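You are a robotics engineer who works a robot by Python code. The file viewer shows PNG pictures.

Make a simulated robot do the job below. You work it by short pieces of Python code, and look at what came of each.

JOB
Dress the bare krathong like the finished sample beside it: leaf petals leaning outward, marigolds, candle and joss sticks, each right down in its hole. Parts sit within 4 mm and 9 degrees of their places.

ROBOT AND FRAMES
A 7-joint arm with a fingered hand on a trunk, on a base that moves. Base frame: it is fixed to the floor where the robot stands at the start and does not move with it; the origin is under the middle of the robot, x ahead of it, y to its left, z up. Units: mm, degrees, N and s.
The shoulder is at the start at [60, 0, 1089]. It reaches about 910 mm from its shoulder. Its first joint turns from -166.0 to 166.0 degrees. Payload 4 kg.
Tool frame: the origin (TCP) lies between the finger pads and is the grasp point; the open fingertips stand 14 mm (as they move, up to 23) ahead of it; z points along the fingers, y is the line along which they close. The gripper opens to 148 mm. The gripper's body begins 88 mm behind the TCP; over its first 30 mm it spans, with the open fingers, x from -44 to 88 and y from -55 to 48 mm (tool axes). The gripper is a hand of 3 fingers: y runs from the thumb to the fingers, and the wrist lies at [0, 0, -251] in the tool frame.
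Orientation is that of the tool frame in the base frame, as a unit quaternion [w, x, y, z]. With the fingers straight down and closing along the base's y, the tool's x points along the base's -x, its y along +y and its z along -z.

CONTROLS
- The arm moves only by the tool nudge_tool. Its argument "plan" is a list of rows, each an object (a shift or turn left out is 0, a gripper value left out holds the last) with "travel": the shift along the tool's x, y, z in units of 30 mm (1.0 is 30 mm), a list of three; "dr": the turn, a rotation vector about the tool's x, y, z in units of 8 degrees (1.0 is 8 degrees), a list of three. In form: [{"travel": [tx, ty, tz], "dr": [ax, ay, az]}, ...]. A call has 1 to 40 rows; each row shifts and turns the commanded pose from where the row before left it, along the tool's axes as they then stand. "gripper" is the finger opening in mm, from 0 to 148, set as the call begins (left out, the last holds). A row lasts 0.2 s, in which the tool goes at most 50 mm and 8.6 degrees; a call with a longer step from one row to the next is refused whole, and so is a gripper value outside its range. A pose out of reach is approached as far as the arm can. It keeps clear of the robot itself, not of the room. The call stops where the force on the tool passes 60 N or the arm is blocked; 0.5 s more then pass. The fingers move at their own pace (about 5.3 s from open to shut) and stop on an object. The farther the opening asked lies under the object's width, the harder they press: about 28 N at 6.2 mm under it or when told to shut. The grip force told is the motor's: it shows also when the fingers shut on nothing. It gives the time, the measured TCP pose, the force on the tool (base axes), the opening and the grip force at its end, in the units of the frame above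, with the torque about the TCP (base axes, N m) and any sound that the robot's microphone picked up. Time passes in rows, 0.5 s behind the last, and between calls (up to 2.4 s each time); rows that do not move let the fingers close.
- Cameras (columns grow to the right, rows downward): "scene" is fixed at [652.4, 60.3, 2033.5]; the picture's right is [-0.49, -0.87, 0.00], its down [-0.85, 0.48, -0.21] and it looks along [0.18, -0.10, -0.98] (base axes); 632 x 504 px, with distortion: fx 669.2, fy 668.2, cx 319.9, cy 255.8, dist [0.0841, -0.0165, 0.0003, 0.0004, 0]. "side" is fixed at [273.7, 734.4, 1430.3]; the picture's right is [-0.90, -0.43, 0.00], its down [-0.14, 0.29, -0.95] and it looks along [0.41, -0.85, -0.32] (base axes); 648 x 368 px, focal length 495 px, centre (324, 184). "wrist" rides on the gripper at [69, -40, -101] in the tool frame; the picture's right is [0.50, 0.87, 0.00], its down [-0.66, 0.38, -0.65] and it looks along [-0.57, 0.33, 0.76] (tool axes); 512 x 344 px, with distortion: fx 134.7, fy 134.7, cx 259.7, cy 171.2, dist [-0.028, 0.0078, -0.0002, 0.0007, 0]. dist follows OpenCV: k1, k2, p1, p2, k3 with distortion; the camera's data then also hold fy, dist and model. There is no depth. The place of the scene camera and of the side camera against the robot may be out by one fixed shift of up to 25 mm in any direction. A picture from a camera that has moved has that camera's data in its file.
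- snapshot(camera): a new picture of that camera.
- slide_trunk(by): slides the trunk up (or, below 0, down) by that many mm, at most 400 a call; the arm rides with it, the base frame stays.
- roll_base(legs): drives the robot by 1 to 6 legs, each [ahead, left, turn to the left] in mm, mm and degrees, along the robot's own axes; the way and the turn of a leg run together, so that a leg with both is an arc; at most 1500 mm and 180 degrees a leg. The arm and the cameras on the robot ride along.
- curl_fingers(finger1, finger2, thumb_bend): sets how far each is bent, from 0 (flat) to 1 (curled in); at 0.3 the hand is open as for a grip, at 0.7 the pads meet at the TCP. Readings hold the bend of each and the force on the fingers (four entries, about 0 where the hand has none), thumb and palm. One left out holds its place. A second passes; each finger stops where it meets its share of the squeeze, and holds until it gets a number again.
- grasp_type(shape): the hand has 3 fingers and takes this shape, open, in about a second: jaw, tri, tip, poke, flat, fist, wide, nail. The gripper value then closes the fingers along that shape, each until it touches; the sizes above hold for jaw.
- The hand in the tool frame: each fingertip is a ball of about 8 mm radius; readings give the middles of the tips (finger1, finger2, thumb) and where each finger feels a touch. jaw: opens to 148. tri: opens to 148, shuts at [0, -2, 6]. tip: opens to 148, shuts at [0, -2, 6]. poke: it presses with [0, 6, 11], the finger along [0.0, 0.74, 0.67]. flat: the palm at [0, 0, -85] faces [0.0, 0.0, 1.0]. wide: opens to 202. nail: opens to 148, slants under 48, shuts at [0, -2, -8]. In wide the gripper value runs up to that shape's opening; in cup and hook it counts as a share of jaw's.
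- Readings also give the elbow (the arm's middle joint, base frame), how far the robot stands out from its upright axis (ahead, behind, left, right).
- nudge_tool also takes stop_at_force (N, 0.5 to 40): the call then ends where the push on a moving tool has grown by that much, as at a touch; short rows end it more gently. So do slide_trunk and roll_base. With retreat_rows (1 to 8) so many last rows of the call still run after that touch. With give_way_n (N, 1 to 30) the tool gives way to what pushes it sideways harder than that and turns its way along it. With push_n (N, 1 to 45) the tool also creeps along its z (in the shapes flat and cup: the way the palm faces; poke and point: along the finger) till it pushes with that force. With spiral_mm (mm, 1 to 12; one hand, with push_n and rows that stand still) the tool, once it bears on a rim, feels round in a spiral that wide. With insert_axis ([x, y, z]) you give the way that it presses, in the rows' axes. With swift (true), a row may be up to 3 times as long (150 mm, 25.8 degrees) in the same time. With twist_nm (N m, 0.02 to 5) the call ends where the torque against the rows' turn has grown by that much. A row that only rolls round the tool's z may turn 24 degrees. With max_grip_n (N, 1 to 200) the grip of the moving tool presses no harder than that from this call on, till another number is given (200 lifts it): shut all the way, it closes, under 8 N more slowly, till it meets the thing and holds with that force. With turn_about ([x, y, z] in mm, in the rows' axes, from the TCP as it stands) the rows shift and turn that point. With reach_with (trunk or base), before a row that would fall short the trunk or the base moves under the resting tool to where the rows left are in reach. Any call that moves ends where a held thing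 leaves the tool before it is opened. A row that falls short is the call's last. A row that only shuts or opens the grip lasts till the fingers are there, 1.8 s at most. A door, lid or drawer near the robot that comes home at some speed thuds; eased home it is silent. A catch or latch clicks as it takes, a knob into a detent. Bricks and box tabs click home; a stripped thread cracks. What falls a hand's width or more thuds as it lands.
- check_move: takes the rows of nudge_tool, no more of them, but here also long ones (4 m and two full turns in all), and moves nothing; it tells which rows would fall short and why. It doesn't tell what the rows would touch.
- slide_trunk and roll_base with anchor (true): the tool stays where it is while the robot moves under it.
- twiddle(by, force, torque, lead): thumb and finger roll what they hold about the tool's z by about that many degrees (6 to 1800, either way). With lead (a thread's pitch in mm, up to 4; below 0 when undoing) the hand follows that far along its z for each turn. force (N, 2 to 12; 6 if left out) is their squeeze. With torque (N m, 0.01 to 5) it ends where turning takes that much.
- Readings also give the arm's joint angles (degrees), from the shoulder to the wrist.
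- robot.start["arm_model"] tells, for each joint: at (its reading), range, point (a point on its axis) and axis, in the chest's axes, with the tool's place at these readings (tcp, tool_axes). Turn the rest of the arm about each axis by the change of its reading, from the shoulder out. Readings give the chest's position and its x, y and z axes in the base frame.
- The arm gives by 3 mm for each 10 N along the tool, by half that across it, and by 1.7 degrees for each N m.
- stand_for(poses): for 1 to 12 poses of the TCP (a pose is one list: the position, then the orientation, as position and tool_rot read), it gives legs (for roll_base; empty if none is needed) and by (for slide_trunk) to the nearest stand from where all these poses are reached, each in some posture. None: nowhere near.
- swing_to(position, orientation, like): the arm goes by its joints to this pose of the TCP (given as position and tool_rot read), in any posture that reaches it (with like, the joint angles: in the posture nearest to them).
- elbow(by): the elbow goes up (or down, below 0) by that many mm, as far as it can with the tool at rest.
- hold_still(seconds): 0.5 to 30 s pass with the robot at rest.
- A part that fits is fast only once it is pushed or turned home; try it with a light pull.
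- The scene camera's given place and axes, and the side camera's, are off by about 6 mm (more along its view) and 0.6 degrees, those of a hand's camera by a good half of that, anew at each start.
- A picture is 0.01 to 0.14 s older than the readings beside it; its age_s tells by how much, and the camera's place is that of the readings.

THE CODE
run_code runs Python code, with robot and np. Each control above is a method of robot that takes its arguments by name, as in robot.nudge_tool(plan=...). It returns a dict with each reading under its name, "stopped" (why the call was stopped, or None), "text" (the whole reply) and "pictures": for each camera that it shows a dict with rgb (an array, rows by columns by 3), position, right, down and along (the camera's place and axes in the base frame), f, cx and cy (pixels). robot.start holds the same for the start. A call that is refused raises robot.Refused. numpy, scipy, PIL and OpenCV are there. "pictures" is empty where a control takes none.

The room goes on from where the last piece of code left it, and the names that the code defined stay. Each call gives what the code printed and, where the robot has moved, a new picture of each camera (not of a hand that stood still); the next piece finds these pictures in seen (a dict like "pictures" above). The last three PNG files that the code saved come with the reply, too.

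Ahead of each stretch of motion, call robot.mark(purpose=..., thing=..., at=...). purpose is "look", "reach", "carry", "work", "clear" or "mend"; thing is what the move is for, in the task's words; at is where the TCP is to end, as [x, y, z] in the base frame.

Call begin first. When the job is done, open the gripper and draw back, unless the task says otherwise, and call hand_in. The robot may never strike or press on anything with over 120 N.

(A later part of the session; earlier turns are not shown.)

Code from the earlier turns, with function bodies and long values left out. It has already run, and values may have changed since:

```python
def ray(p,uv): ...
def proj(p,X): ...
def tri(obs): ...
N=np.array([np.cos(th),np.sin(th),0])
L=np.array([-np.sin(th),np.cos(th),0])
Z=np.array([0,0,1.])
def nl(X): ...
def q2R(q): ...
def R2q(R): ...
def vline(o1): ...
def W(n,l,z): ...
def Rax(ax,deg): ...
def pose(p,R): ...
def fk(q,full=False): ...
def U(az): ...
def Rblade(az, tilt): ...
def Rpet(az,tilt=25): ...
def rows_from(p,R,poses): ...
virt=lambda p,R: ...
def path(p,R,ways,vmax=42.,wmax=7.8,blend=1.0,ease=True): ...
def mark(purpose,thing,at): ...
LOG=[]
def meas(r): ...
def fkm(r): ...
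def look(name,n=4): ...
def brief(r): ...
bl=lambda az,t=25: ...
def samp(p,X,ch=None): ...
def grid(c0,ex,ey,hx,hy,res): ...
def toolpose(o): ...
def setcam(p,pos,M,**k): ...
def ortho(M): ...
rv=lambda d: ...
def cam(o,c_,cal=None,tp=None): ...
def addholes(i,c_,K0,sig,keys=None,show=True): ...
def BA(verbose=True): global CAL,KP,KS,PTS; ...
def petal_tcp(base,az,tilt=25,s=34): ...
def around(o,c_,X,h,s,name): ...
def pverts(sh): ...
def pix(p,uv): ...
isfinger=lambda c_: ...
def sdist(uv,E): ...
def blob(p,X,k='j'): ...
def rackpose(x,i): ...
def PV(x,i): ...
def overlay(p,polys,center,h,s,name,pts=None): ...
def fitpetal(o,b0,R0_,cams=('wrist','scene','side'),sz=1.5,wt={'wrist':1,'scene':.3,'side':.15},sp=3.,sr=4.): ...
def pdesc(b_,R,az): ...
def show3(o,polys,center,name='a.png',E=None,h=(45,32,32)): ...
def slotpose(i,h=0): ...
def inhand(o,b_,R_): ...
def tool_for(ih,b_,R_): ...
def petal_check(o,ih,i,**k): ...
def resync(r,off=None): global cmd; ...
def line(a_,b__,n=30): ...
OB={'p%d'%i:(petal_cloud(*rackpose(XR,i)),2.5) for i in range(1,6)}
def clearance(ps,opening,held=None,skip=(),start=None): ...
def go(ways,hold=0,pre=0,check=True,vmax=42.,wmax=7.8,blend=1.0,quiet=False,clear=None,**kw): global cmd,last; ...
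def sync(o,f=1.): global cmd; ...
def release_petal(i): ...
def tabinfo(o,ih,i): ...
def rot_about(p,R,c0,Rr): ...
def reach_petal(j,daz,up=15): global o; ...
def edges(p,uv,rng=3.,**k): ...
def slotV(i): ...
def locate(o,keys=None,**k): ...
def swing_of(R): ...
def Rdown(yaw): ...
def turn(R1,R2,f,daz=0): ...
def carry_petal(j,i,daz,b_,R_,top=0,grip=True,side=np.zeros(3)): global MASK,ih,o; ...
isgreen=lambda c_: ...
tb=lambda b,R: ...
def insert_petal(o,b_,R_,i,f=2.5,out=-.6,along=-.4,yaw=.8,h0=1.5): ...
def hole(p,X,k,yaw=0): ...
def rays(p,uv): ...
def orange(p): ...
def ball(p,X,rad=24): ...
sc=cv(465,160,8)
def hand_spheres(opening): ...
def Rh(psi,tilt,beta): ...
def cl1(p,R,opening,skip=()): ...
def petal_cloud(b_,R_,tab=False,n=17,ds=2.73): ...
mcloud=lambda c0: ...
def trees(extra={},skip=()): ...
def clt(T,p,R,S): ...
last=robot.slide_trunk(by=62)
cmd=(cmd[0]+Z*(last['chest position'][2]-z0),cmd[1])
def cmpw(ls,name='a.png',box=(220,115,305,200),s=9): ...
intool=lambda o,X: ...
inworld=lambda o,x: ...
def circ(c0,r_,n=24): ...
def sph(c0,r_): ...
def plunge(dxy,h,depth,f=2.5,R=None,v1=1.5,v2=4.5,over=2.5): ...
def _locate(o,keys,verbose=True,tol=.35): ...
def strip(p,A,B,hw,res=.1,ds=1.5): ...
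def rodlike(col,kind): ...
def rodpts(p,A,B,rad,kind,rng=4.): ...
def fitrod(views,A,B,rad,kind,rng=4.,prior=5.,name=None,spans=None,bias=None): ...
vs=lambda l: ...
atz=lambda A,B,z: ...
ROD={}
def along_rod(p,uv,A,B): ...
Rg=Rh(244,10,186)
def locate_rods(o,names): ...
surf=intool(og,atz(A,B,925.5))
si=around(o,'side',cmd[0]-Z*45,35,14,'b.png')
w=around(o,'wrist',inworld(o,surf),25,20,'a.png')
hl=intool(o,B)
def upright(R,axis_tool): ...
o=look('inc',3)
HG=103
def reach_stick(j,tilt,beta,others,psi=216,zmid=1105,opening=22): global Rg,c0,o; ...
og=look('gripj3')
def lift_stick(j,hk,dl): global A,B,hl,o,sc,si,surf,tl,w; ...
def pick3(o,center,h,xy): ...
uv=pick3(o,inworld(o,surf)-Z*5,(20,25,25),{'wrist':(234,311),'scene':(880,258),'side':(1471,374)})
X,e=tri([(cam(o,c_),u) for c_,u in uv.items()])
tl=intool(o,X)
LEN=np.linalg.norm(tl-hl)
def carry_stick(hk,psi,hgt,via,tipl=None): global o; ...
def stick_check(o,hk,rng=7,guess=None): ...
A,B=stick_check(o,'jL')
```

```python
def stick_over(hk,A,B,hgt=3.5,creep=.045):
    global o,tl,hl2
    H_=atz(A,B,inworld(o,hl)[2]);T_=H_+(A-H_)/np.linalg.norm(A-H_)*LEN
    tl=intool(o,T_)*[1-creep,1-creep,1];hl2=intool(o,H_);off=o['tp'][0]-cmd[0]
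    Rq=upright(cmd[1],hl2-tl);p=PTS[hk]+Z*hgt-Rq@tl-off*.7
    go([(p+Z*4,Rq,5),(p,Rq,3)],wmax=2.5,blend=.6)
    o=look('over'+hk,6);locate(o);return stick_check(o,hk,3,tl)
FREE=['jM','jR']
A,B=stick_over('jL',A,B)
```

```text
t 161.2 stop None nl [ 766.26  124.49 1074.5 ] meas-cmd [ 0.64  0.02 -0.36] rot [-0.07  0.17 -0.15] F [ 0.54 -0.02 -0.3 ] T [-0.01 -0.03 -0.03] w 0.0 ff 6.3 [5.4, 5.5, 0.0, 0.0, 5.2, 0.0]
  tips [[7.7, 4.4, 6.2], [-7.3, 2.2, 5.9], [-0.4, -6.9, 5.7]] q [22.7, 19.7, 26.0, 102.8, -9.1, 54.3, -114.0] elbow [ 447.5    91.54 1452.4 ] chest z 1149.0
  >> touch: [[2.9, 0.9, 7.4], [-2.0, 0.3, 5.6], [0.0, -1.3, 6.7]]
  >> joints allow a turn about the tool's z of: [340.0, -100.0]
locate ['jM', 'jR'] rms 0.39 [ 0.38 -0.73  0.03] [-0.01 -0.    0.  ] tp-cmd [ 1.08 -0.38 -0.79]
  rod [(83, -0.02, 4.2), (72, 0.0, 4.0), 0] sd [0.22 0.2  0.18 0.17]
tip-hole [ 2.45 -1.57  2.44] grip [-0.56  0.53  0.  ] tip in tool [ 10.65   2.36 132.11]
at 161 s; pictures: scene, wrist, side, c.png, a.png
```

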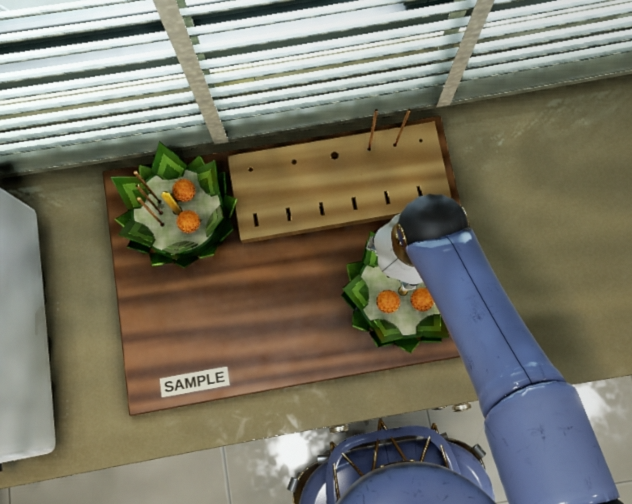

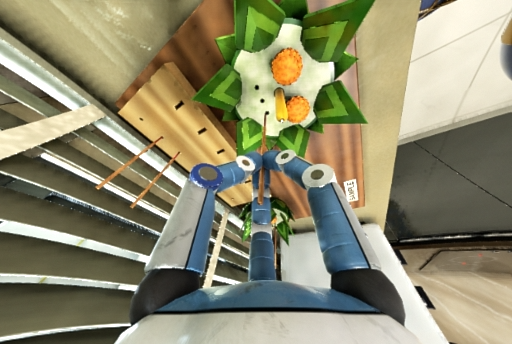

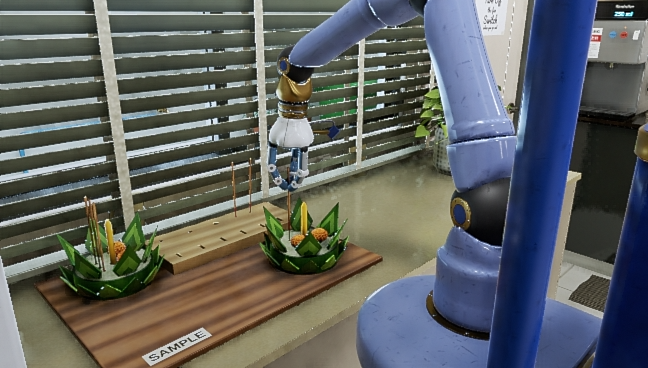

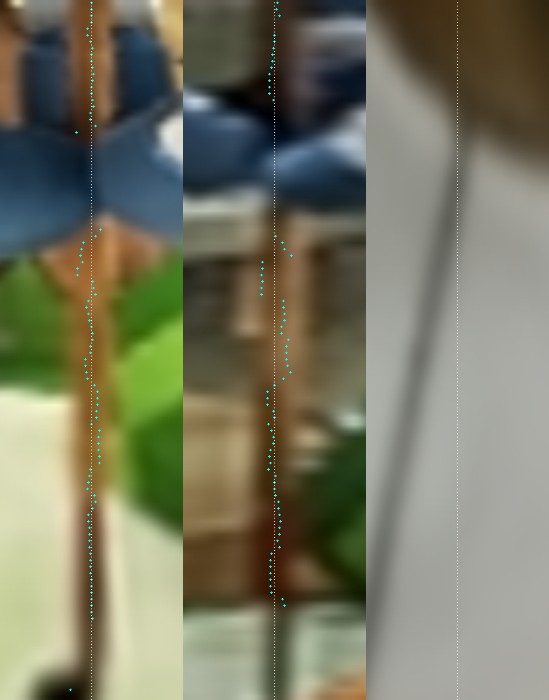

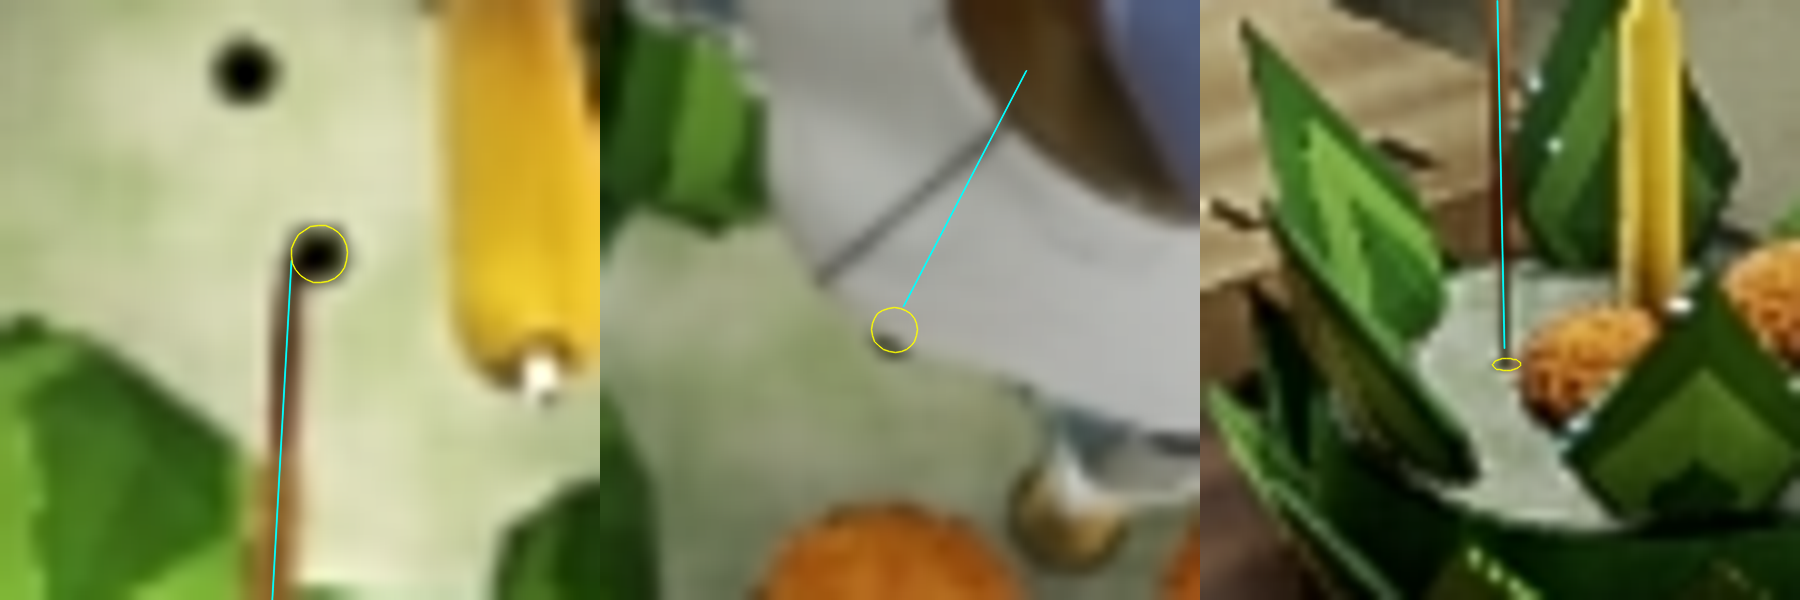

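```python
o=look('overjLb',6);locate(o);A,B=stick_check(o,'jL',3,intool(o,A));cmpw(LOG[-4:],'b.png',box=(245,100,285,210),s=10)
```

```text
locate ['jM', 'jR'] rms 0.39 [ 0.38 -0.73  0.03] [-0.01 -0.    0.  ] tp-cmd [ 1.08 -0.39 -0.79]
  rod [(83, -0.02, 4.2), (73, -0.01, 4.0), 0] sd [0.22 0.2  0.18 0.16]
tip-hole [ 2.47 -1.55  2.44] grip [-0.57  0.52  0.  ] tip in tool [ 10.61   2.37 132.11]
at 161 s; pictures: c.png, a.png, b.png
```

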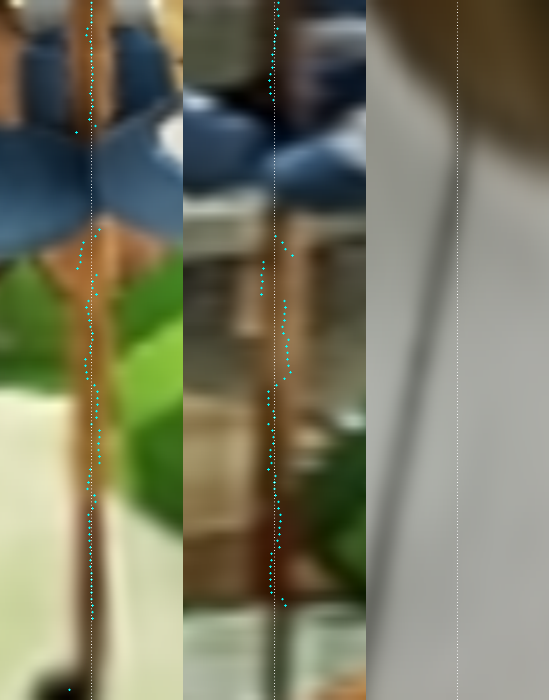

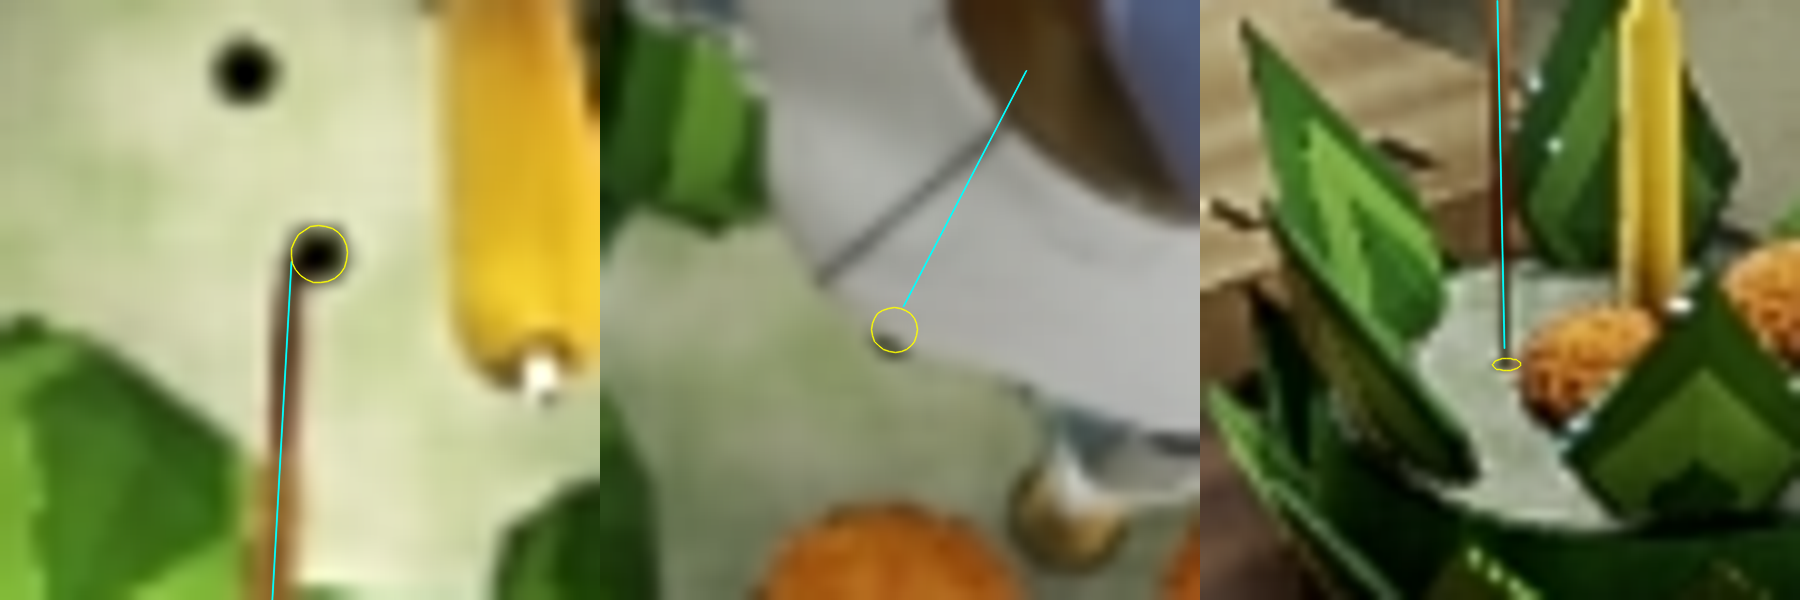

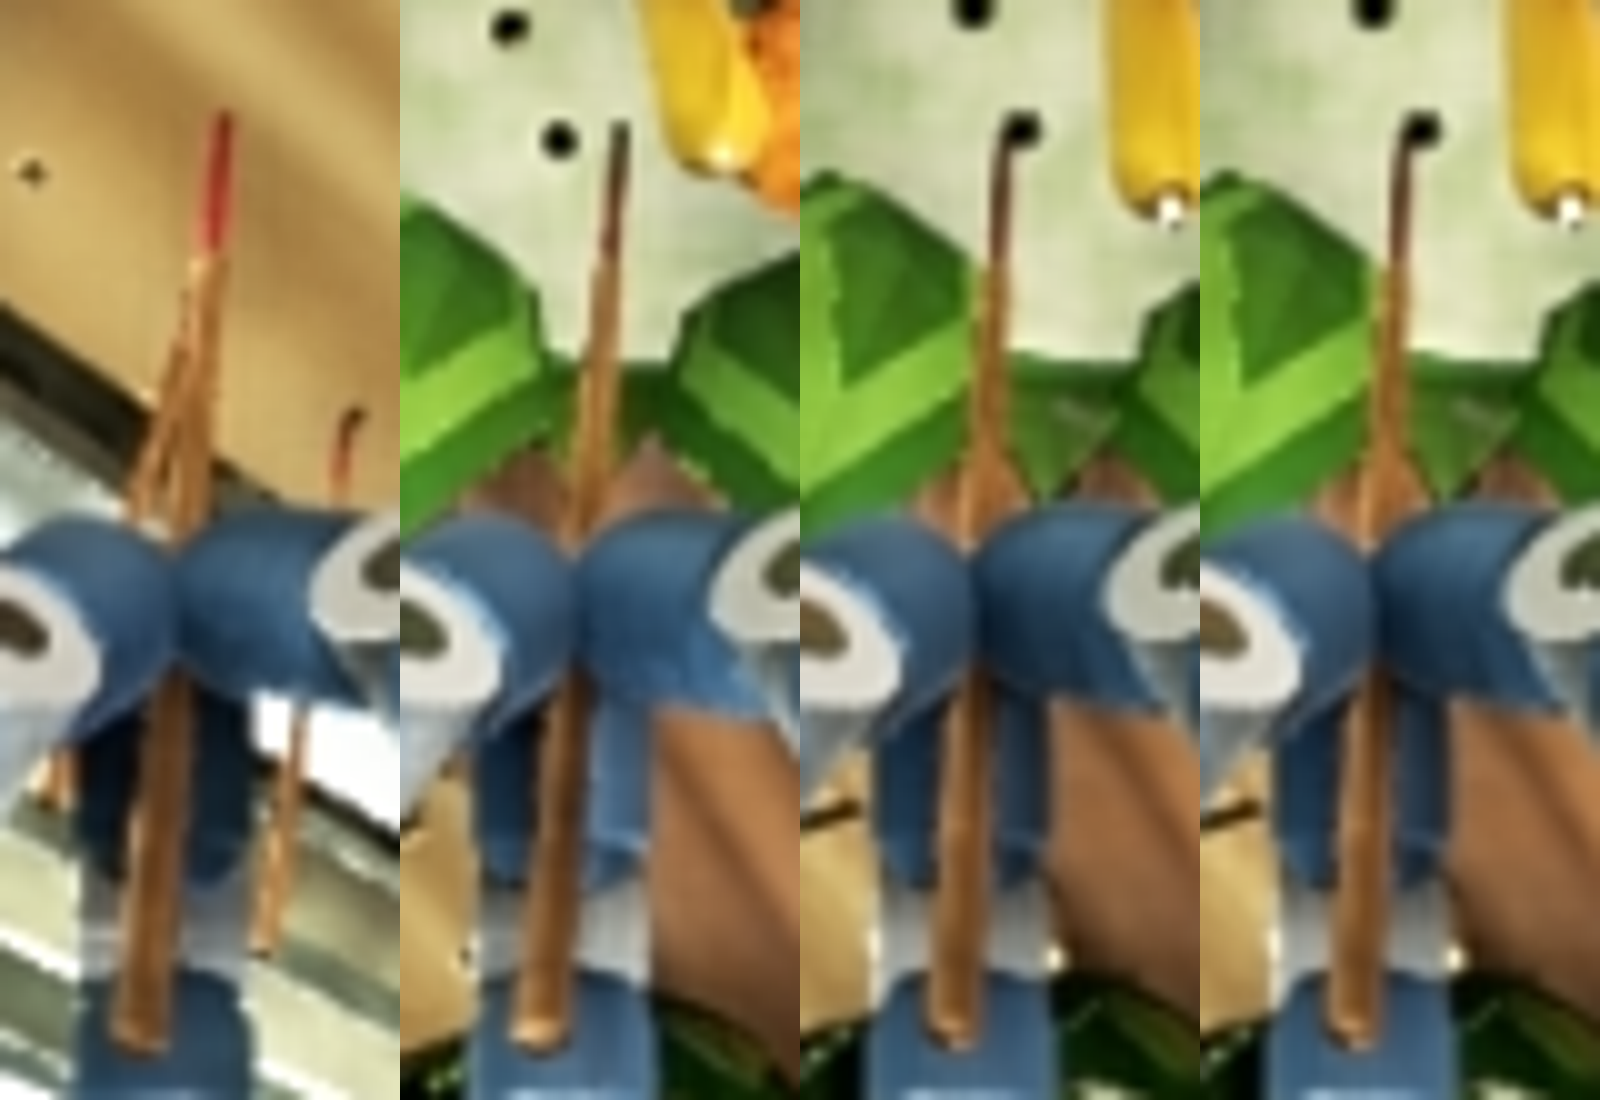

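```python
DEPJ=LEN-103
d=plunge(W(-2.8,1.6,0),2.4,DEPJ,f=2,over=2)
o=look('injL',4);locate(o)
show3(o,[(circ(PTS['jL'],3.1),(255,255,0))],PTS['jL']+Z*15,h=(20,25,30));cmpw(LOG[-2:],'b.png',box=(245,100,285,210),s=10)
```

```text
t 164.1 stop None nl [ 762.67  125.35 1045.5 ] meas-cmd [-0.15 -0.72 -1.42] rot [-0.07  0.17 -0.15] F [ 0.77 -0.68  1.1 ] T [0.02 0.01 0.01] w 0.0 ff 5.7 [5.4, 5.2, 0.1, 0.0, 5.1, 0.0]
  tips [[7.7, 4.4, 6.2], [-7.3, 2.2, 5.9], [-0.4, -6.9, 5.7]] q [22.2, 21.3, 25.4, 105.8, -10.3, 49.8, -112.9] elbow [ 454.54   86.6  1452.6 ] chest z 1149.1
  >> touch: [[2.6, 1.6, 5.7], [-1.6, 1.0, 5.9], [-0.1, -1.8, 5.1]]
  >> joints allow a turn about the tool's z of: [340.0, -100.0]
tip depth 25.6 of 23.5
locate ['jM', 'jR'] rms 0.49 [-0.26 -0.25  0.06] [-0.  0.  0.] tp-cmd [ 0.31 -0.49 -0.35]
at 164 s; pictures: scene, wrist, side, a.png, b.png
```

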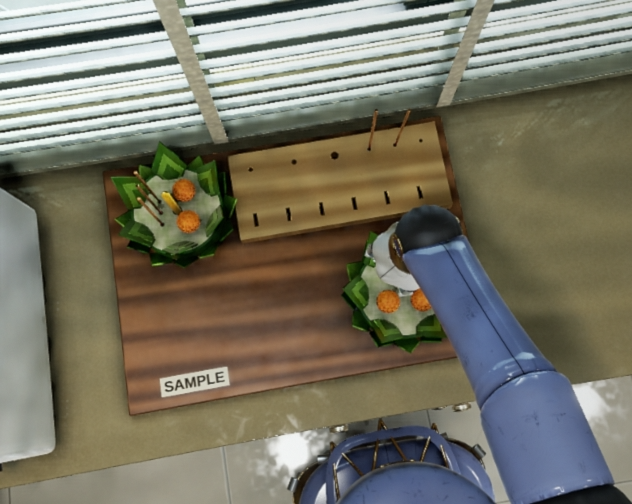

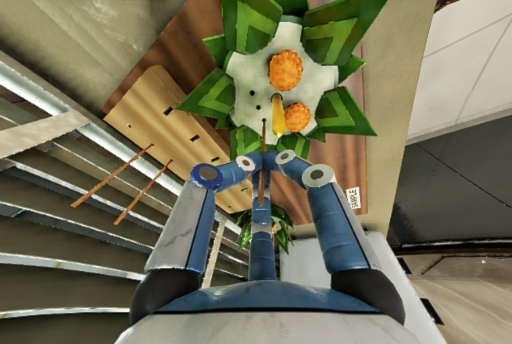

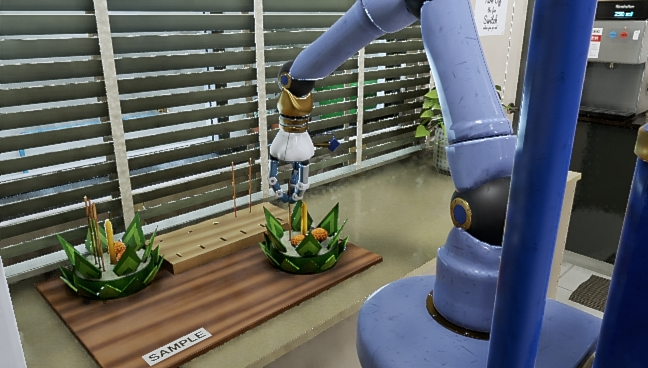

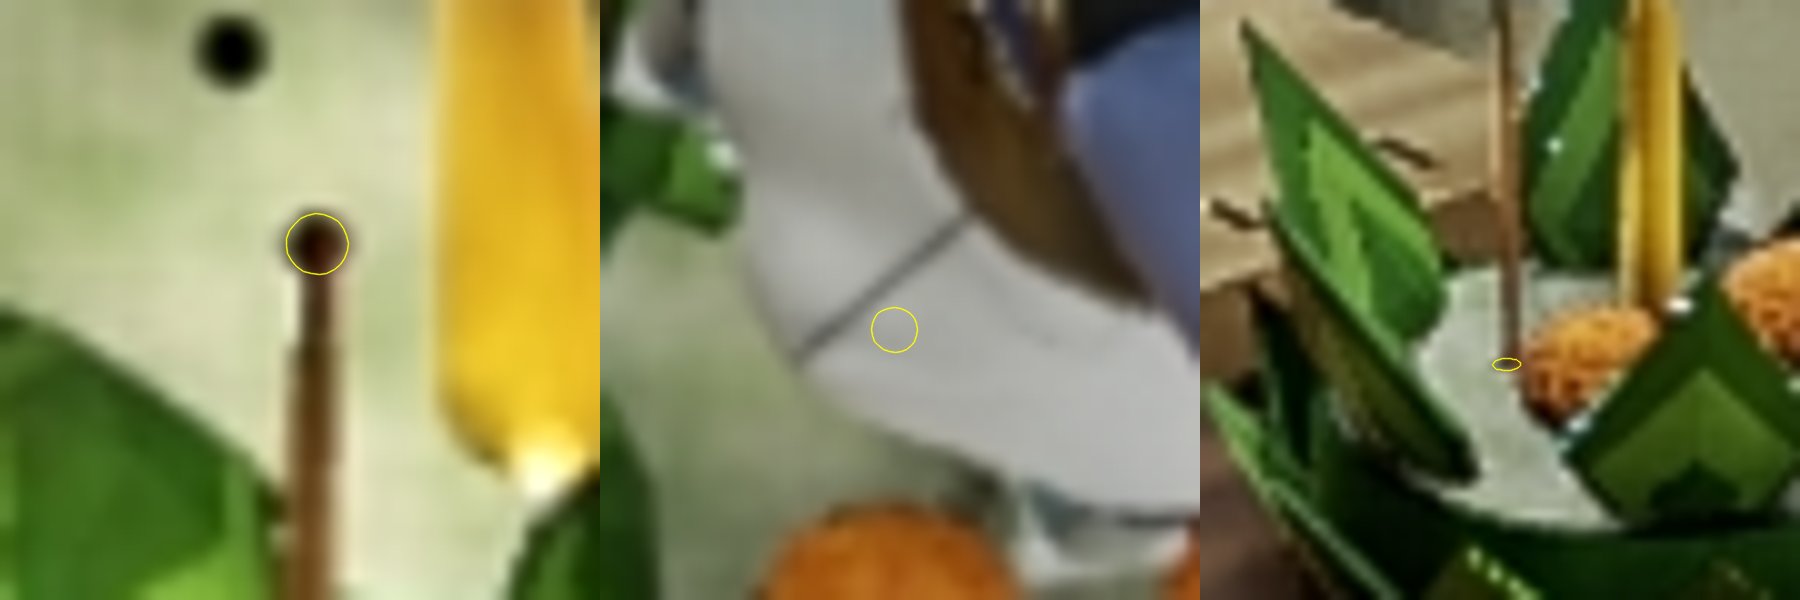

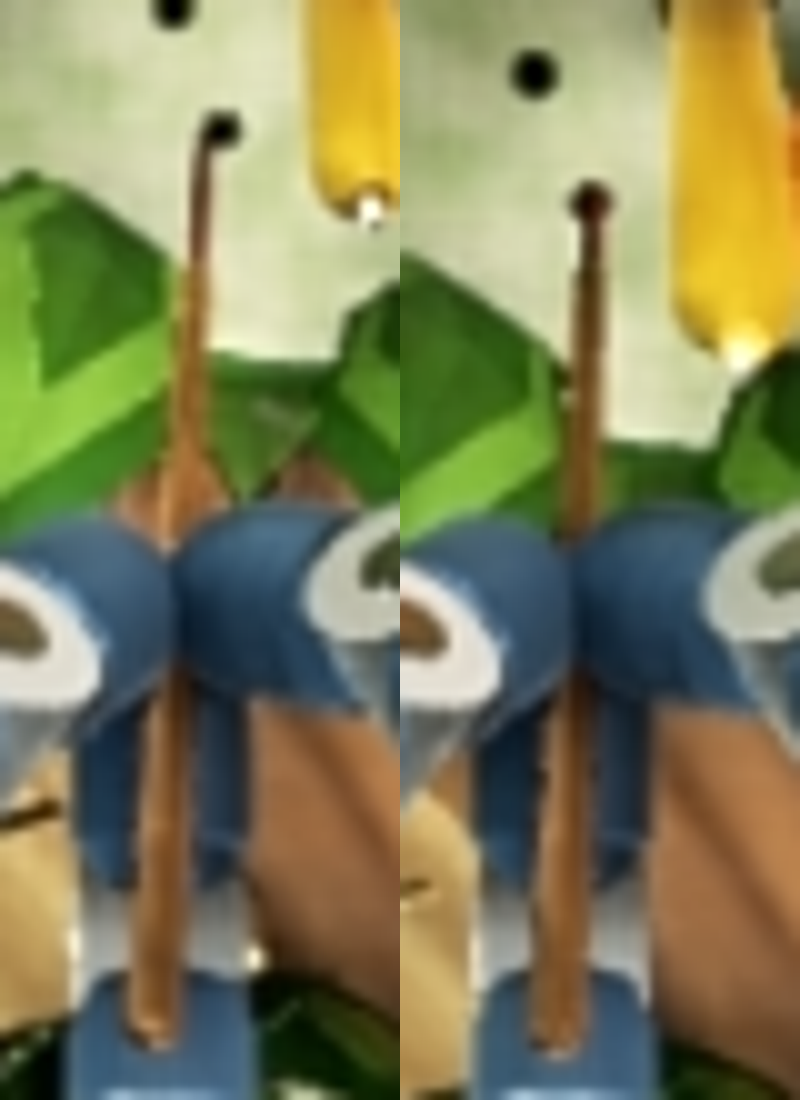

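```python
def release_stick(hk):
    e=cmd[0]+Z*60+N*1
    mark('clear','joss stick',e)
    go([(e,cmd[1])],pre=1,vmax=22,gripper=18,quiet=True)
    OB['k'+hk]=(line(PTS[hk],PTS[hk]+Z*142,80),2.3)
def grip_stick(j,e,others):
    global og
    d=(atz(*ROD['j'+j],925.5)-inworld(o,[0,0,6]))*[.8,.8,0]+Z*e[2]*.8-N*.5
    go([(cmd[0]+d,cmd[1])],blend=.2,hold=8,gripper=0,max_grip_n=6)
    og=look('gripj'+j);locate_rods(og,others)
    assert min(np.array(last['finger forces'])[[0,1,4]])>2.5
release_stick('jL')
e=reach_stick('2',11,174,['j1'],zmid=1106)
assert np.linalg.norm(e[:2])<3
grip_stick('2',e,['j1'])
lift_stick('2','jM',8)
```

```text
clearance (10 rows) {'kjL': (7.4, 0), 'j1': (14.9, 7), 'j2': (4.8, 6), 'blind': (13.1, 9)}
t 168.9 stop None nl [ 986.16   62.41 1031.1 ] meas-cmd [-0.49  0.03 -3.29] rot [-0.12  0.22  0.  ] F [-0.68  1.03 -0.1 ] T [ 0.01 -0.02  0.  ] w 21.7 ff 0.0 [0.0, 0.1, 0.0, 0.1, 0.0, 0.0]
  tips [[16.4, 8.7, 6.0], [-15.9, 9.9, 6.7], [-0.3, -18.9, 6.0]] q [10.7, 60.4, 16.2, 38.5, -15.4, 71.4, -96.9] elbow [ 614.71   86.07 1286.6 ] chest z 1149.0
  >> joints allow a turn about the tool's z of: [280.0, -80.0]
locate_rods [('j2', 70, np.float64(-0.06)), ('j1', 45, np.float64(0.1))] [-0.41  0.11  0.  ] tp-cmd [-0.66  0.55 -3.38]
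stick-centre [ 0.67 -0.53  3.38]
  rod [(70, -0.03, 4.2), (19, -0.05, 5.5)] sd [0.67 0.17 0.51 0.12]
[-0.21 -0.92  3.38]
t 170.8 stop None nl [ 986.81   63.59 1033.9 ] meas-cmd [-0.32 -1.08 -3.2 ] rot [-0.12  0.22  0.  ] F [-0.16  0.16  0.  ] T [ 0.02 -0.   -0.01] w 1.1 ff 3.6 [4.3, 2.2, 0.0, 0.1, 4.2, 0.1]
  tips [[7.6, 6.3, 6.1], [-6.0, 3.0, 4.5], [-0.3, -7.7, 5.5]] q [10.4, 60.5, 16.2, 37.7, -15.4, 72.1, -96.8] elbow [ 612.7    83.35 1287.5 ] chest z 1149.0
  >> mean force: [-0.22, -0.07, 0.22]
  >> touch: [[5.0, 0.9, 6.7], [-0.3, 1.1, 4.8], [2.7, -3.5, 5.5]]
  >> joints allow a turn about the tool's z of: [280.0, -80.0]
locate_rods [('j1', 34, np.float64(0.09))] [-0.54  0.54  0.  ] tp-cmd [-1.09  0.5  -2.88]
Traceback (most recent call last):
  File "code73", line 16, in <module>
    grip_stick('2',e,['j1'])
    ~~~~~~~~~~^^^^^^^^^^^^^^
  File "code73", line 12, in grip_stick
    assert min(np.array(last['finger forces'])[[0,1,4]])>2.5
           ^^^^^^^^^^^^^^^^^^^^^^^^^^^^^^^^^^^^^^^^^^^^^^^^^
AssertionError
at 171 s; pictures: scene, wrist, side, a.png
```

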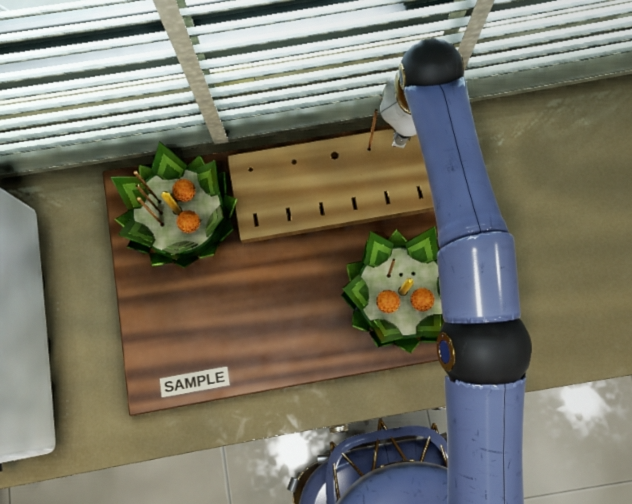

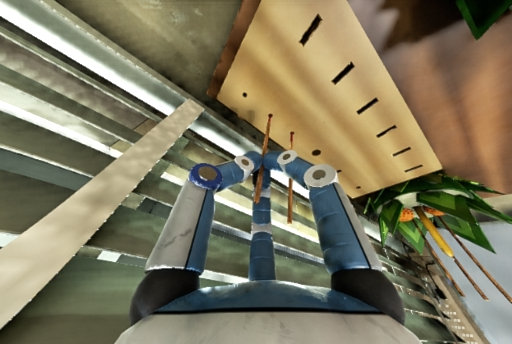

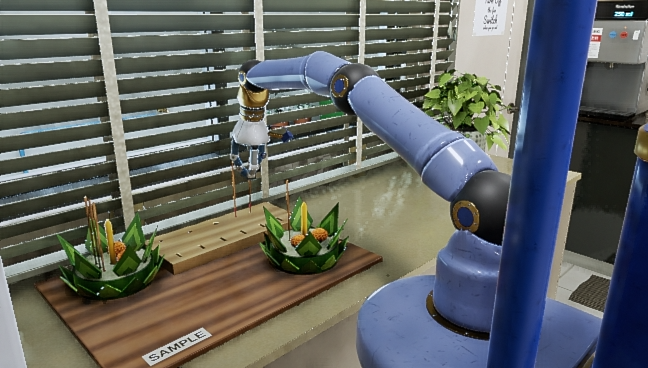

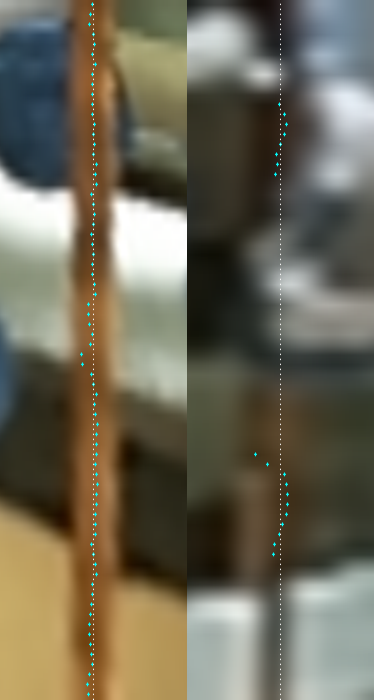

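```python
sync(og,.8)
go([],hold=3,gripper=0,max_grip_n=8)
og=look('gripj2b');locate_rods(og,['j1']);cmpw(LOG[-2:],'b.png',box=(235,100,295,215),s=9)
```

```text
t 171.7 stop None nl [ 986.81   63.59 1033.9 ] meas-cmd [ 0.55 -1.48 -0.89] rot [-0.12  0.22  0.  ] F [-0.28 -0.1  -0.2 ] T [0.02 0.01 0.  ] w 2.8 ff 5.9 [6.2, 3.1, 0.1, 0.0, 5.8, 0.0]
  tips [[8.1, 5.5, 6.1], [-4.7, 3.2, 4.7], [0.3, -7.7, 5.4]] q [10.4, 60.5, 16.2, 37.6, -15.4, 72.1, -96.8] elbow [ 612.7    83.35 1287.5 ] chest z 1149.0
  >> mean force: [-0.05, 0.05, 0.08]
  >> touch: [[4.3, 1.0, 6.0], [0.2, 0.5, 3.8], [1.8, -2.6, 4.5]]
  >> joints allow a turn about the tool's z of: [280.0, -80.0]
locate_rods [('j1', 35, np.float64(0.04))] [-0.61  0.61  0.  ] tp-cmd [-0.15  0.11 -0.37]
at 172 s; pictures: scene, wrist, side, b.png
```

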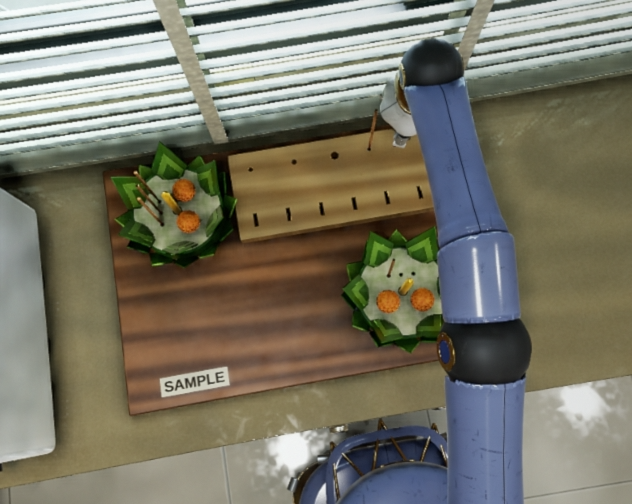

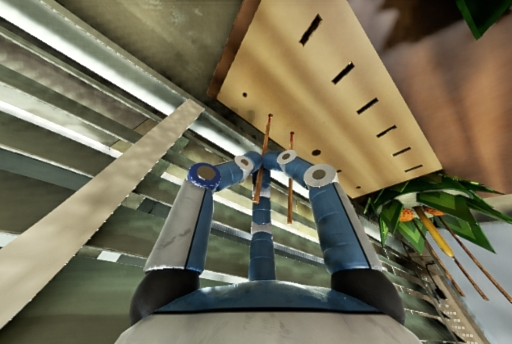

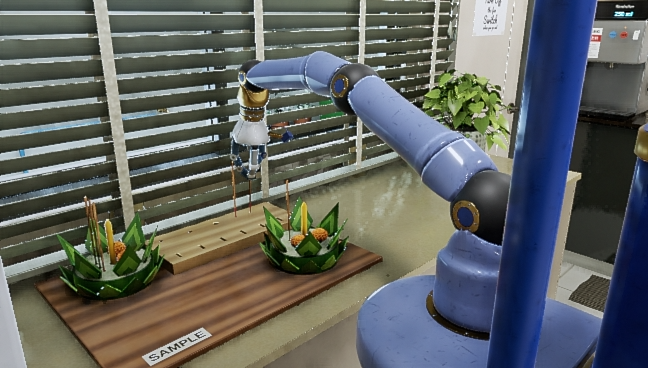

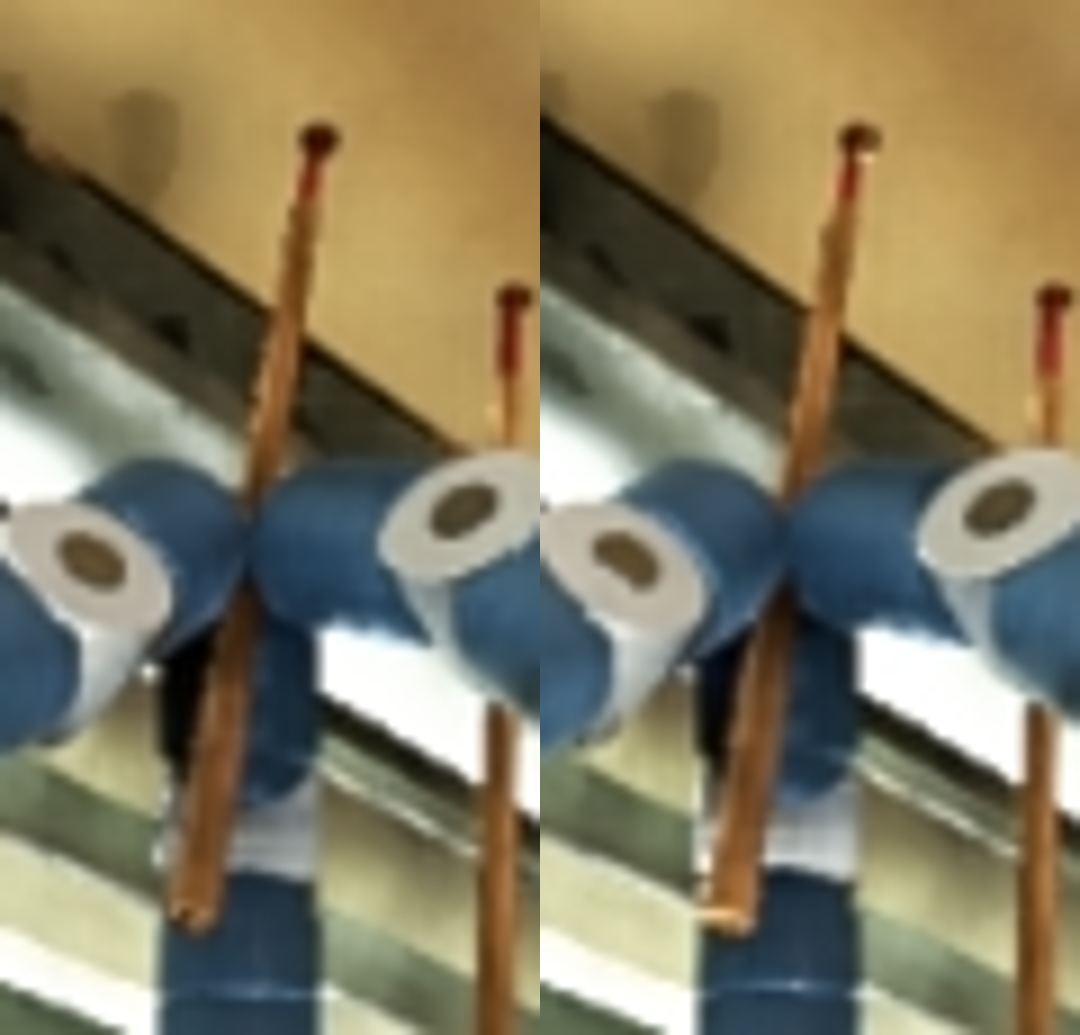

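```python
lift_stick('2','jM',8)
print(intool(o,A),intool(o,B))
```

```text
clearance (8 rows) {'j1': (12.6, 0), 'blind': (18.3, 1)}
t 173.7 stop None nl [ 918.45   69.84 1104.1 ] meas-cmd [ 2.2  -3.23  1.31] rot [-0.28 -0.11 -0.01] F [0.22 0.29 0.5 ] T [0.02 0.04 0.  ] w 1.5 ff 5.9 [6.3, 3.0, 0.1, 0.0, 6.5, 0.0]
  tips [[8.1, 5.5, 6.1], [-4.7, 3.2, 4.7], [-0.7, -8.4, 5.7]] q [14.9, 40.2, 17.7, 63.5, -13.2, 66.7, -94.9] elbow [ 545.21   79.3  1384.1 ] chest z 1149.0
  >> touch: [[4.3, 0.8, 6.5], [0.5, 0.0, 4.9], [1.3, -3.3, 5.9]]
  >> joints allow a turn about the tool's z of: [290.0, -90.0]
  rod [(95, -0.1, 4.2), (28, 0.06, 4.8), 0] sd [0.73 0.26 1.77 0.55]
moved at surface mark [12.77 -3.77  0.  ] at grip [-4.02 -2.26  0.  ]
[  6.12   0.31 130.22] [  3.62  -2.43 -29.24]
at 174 s; pictures: scene, wrist, side, c.png, a.png, b.png
```

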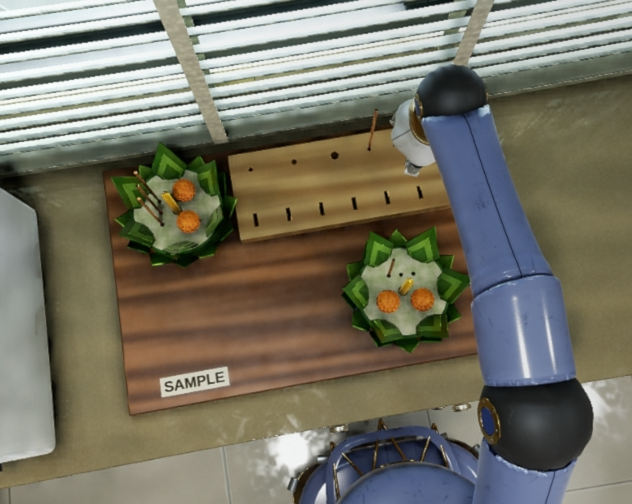

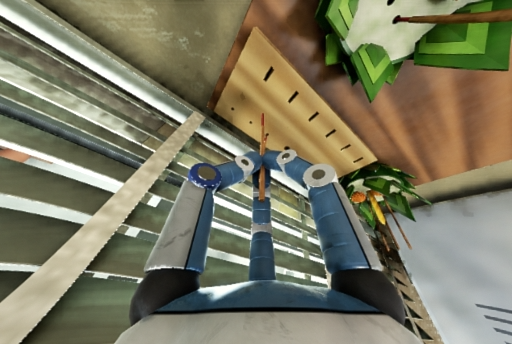

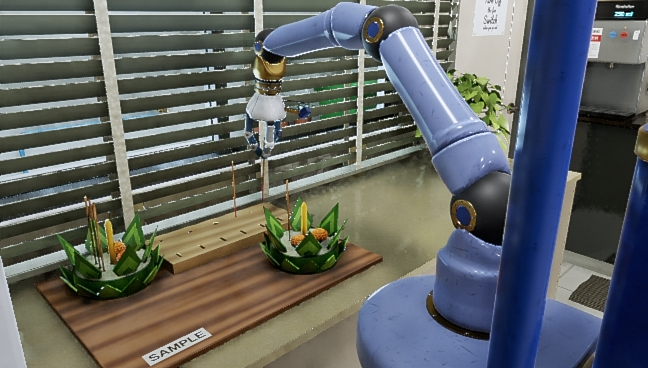

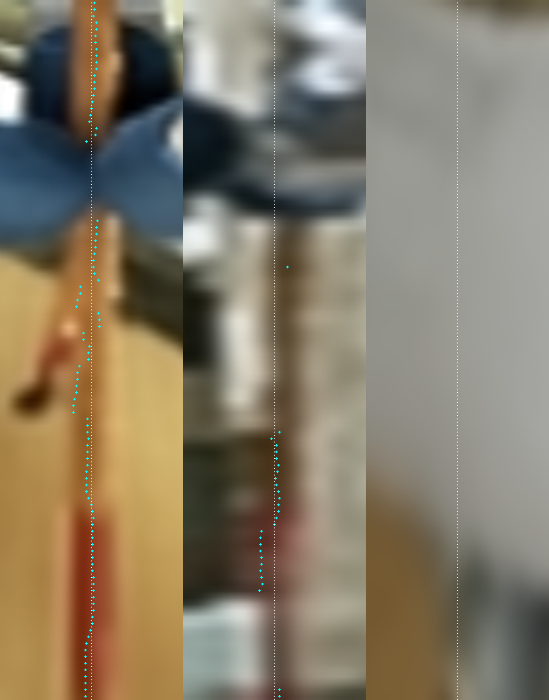

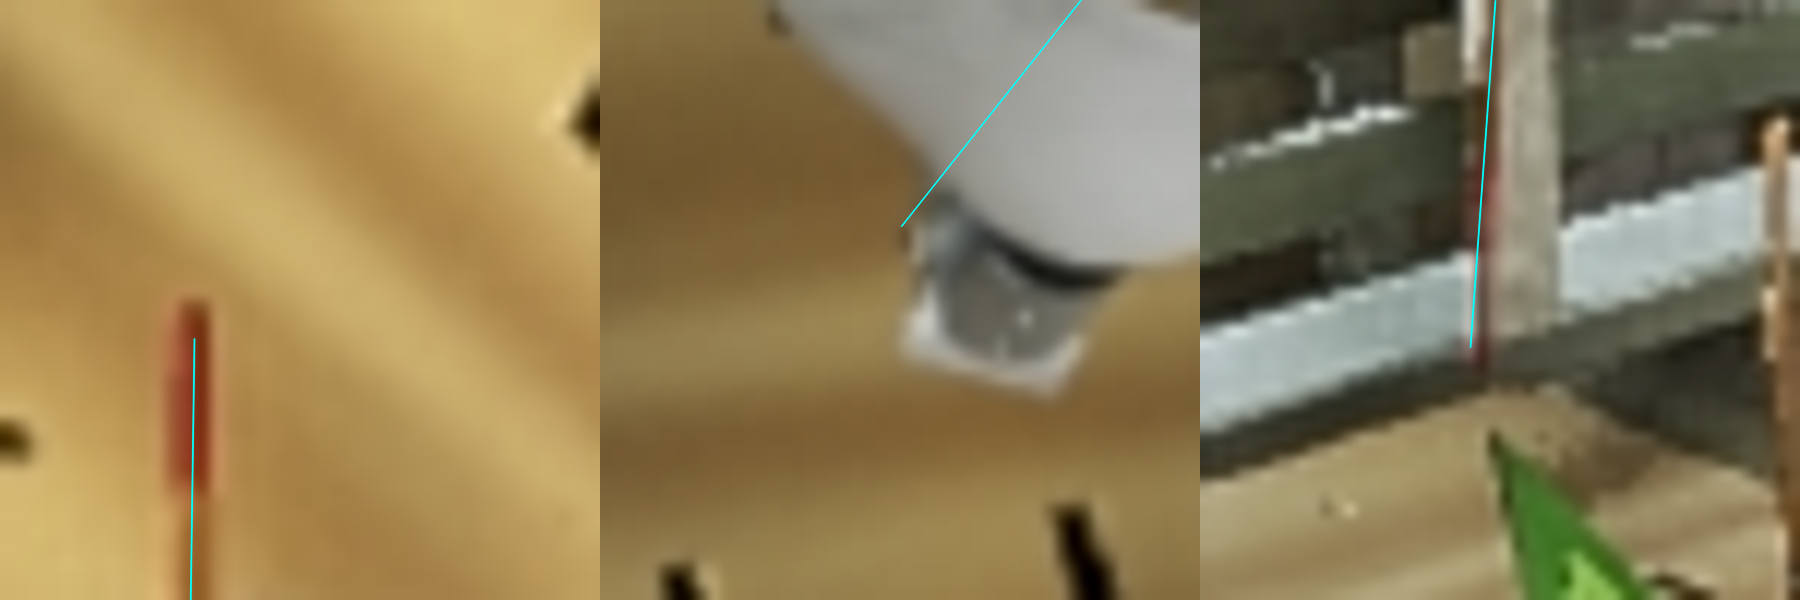

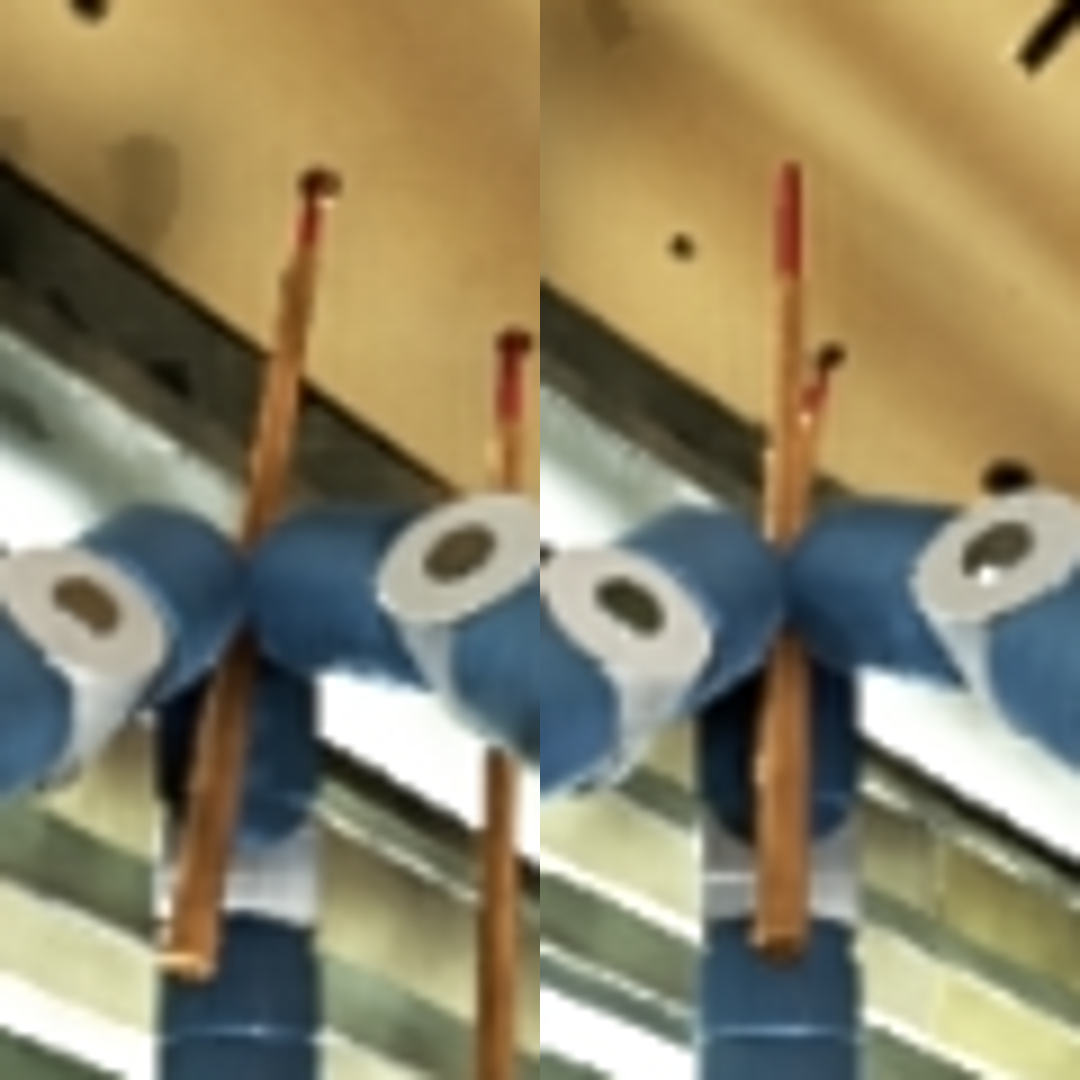

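```python
uv=pick3(o,inworld(o,surf)-Z*5,(20,25,25),{'wrist':(194,308),'scene':(903,240),'side':(1479,365)})
X,e=tri([(cam(o,c_),u) for c_,u in uv.items()]);tl=intool(o,X);hl=np.array([2.1,-.8,6]);LEN=np.linalg.norm(tl-hl);print(nl(X),e,tl,LEN,np.linalg.norm(surf-hl))
A1,B1=fitrod([cam(LOG[-1],'side'),cam(LOG[-1],'scene'),cam(LOG[-1],'wrist')],PTS['jL']+Z*5,PTS['jL']+Z*135,2.2,'stick',rng=6);print('jL',nl(A1-PTS['jL']),nl(B1-PTS['jL']))
OB['kjL']=(line(A1,atz(A1,B1,1081),80),2.3)
def carry_stick(hk,psi,hgt,via,k=.75):
    global o,tl
    t0=tl;tl=hl+(tl-hl)*[k,k,1]
    Rq=upright(Rh(psi,0,0),hl-tl);hov=PTS[hk]+Z*hgt-Rq@tl;R1=cmd[1]
    held=np.c_[np.vstack([line(hl,t0,25),line(hl,hl+[0,0,LEN],25)]),np.full(50,2.3)]
    print('seated',cl1(hov-Z*(hgt+25),Rq,16))
    go([(via,turn(R1,Rq,.55)),(hov+Z*36+N*16,turn(R1,Rq,.95),30),(hov+Z*16,Rq,16),(hov,Rq,7)],vmax=32,clear=(2,held,('disc',)))
    o=look('hov'+hk,6);locate(o)
sync(o,.6)
FREE=['jR']
carry_stick('jM',203,5,W(845,95,1135))
A,B=stick_check(o,'jM',4,tl);cmpw(LOG[-2:],'b.png',box=(235,95,295,215),s=9)
```

```text
[936.59  66.3  971.96] [0.2, 0.5, 0.3] [  7.84  -0.49 134.05] 128.17944335644876 102.74345926821807
  rod [(52, -0.01, 3.8), (76, -0.02, 3.9), (68, -0.01, 4.2)] sd [0.15 0.28 0.19 0.35]
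jL [ 0.49 -0.32  5.  ] [ -0.23   4.37 135.  ]
seated [('kc', 6.4), ('kjL', 7.2), ('k2', 53.2)]
clearance (10 rows) {'k1': (21.3, 4), 'k2': (22.0, 4), 'kjL': (7.1, 9), 'kc': (17.2, 7), 'kL': (28.8, 7), 'kR': (29.1, 7)}
t 176.0 stop None nl [ 767.95  106.43 1078.1 ] meas-cmd [ 1.83  0.6  -0.17] rot [ 0.02  0.25 -0.09] F [-0.13  0.06 -0.5 ] T [-0.01  0.01  0.02] w 1.4 ff 5.5 [6.0, 2.4, 0.0, 0.0, 6.1, 0.0]
  tips [[8.1, 5.5, 6.1], [-6.6, 4.6, 5.8], [-0.3, -7.9, 4.7]] q [16.3, 21.3, 16.9, 98.1, -7.4, 60.0, -80.5] elbow [ 459.09  100.18 1448.8 ] chest z 1149.0
  >> touch: [[2.6, 1.4, 6.1], [0.3, 1.0, 4.9], [1.5, -2.2, 4.7]]
  >> joints allow a turn about the tool's z of: [270.0, -130.0]
locate ['jR'] rms 0.16 [0.34 0.03 0.04] [-0.   -0.01  0.  ] tp-cmd [ 2.05  0.35 -0.58]
  rod [(95, 0.05, 4.2), (57, 0.11, 4.0), 0] sd [0.36 0.12 0.57 0.11]
tip-hole [-2.86 -3.13  4.43] grip [1.28 0.98 0.  ] tip in tool [ 10.3   -4.43 133.95]
at 176 s; pictures: scene, wrist, side, c.png, a.png, b.png
```

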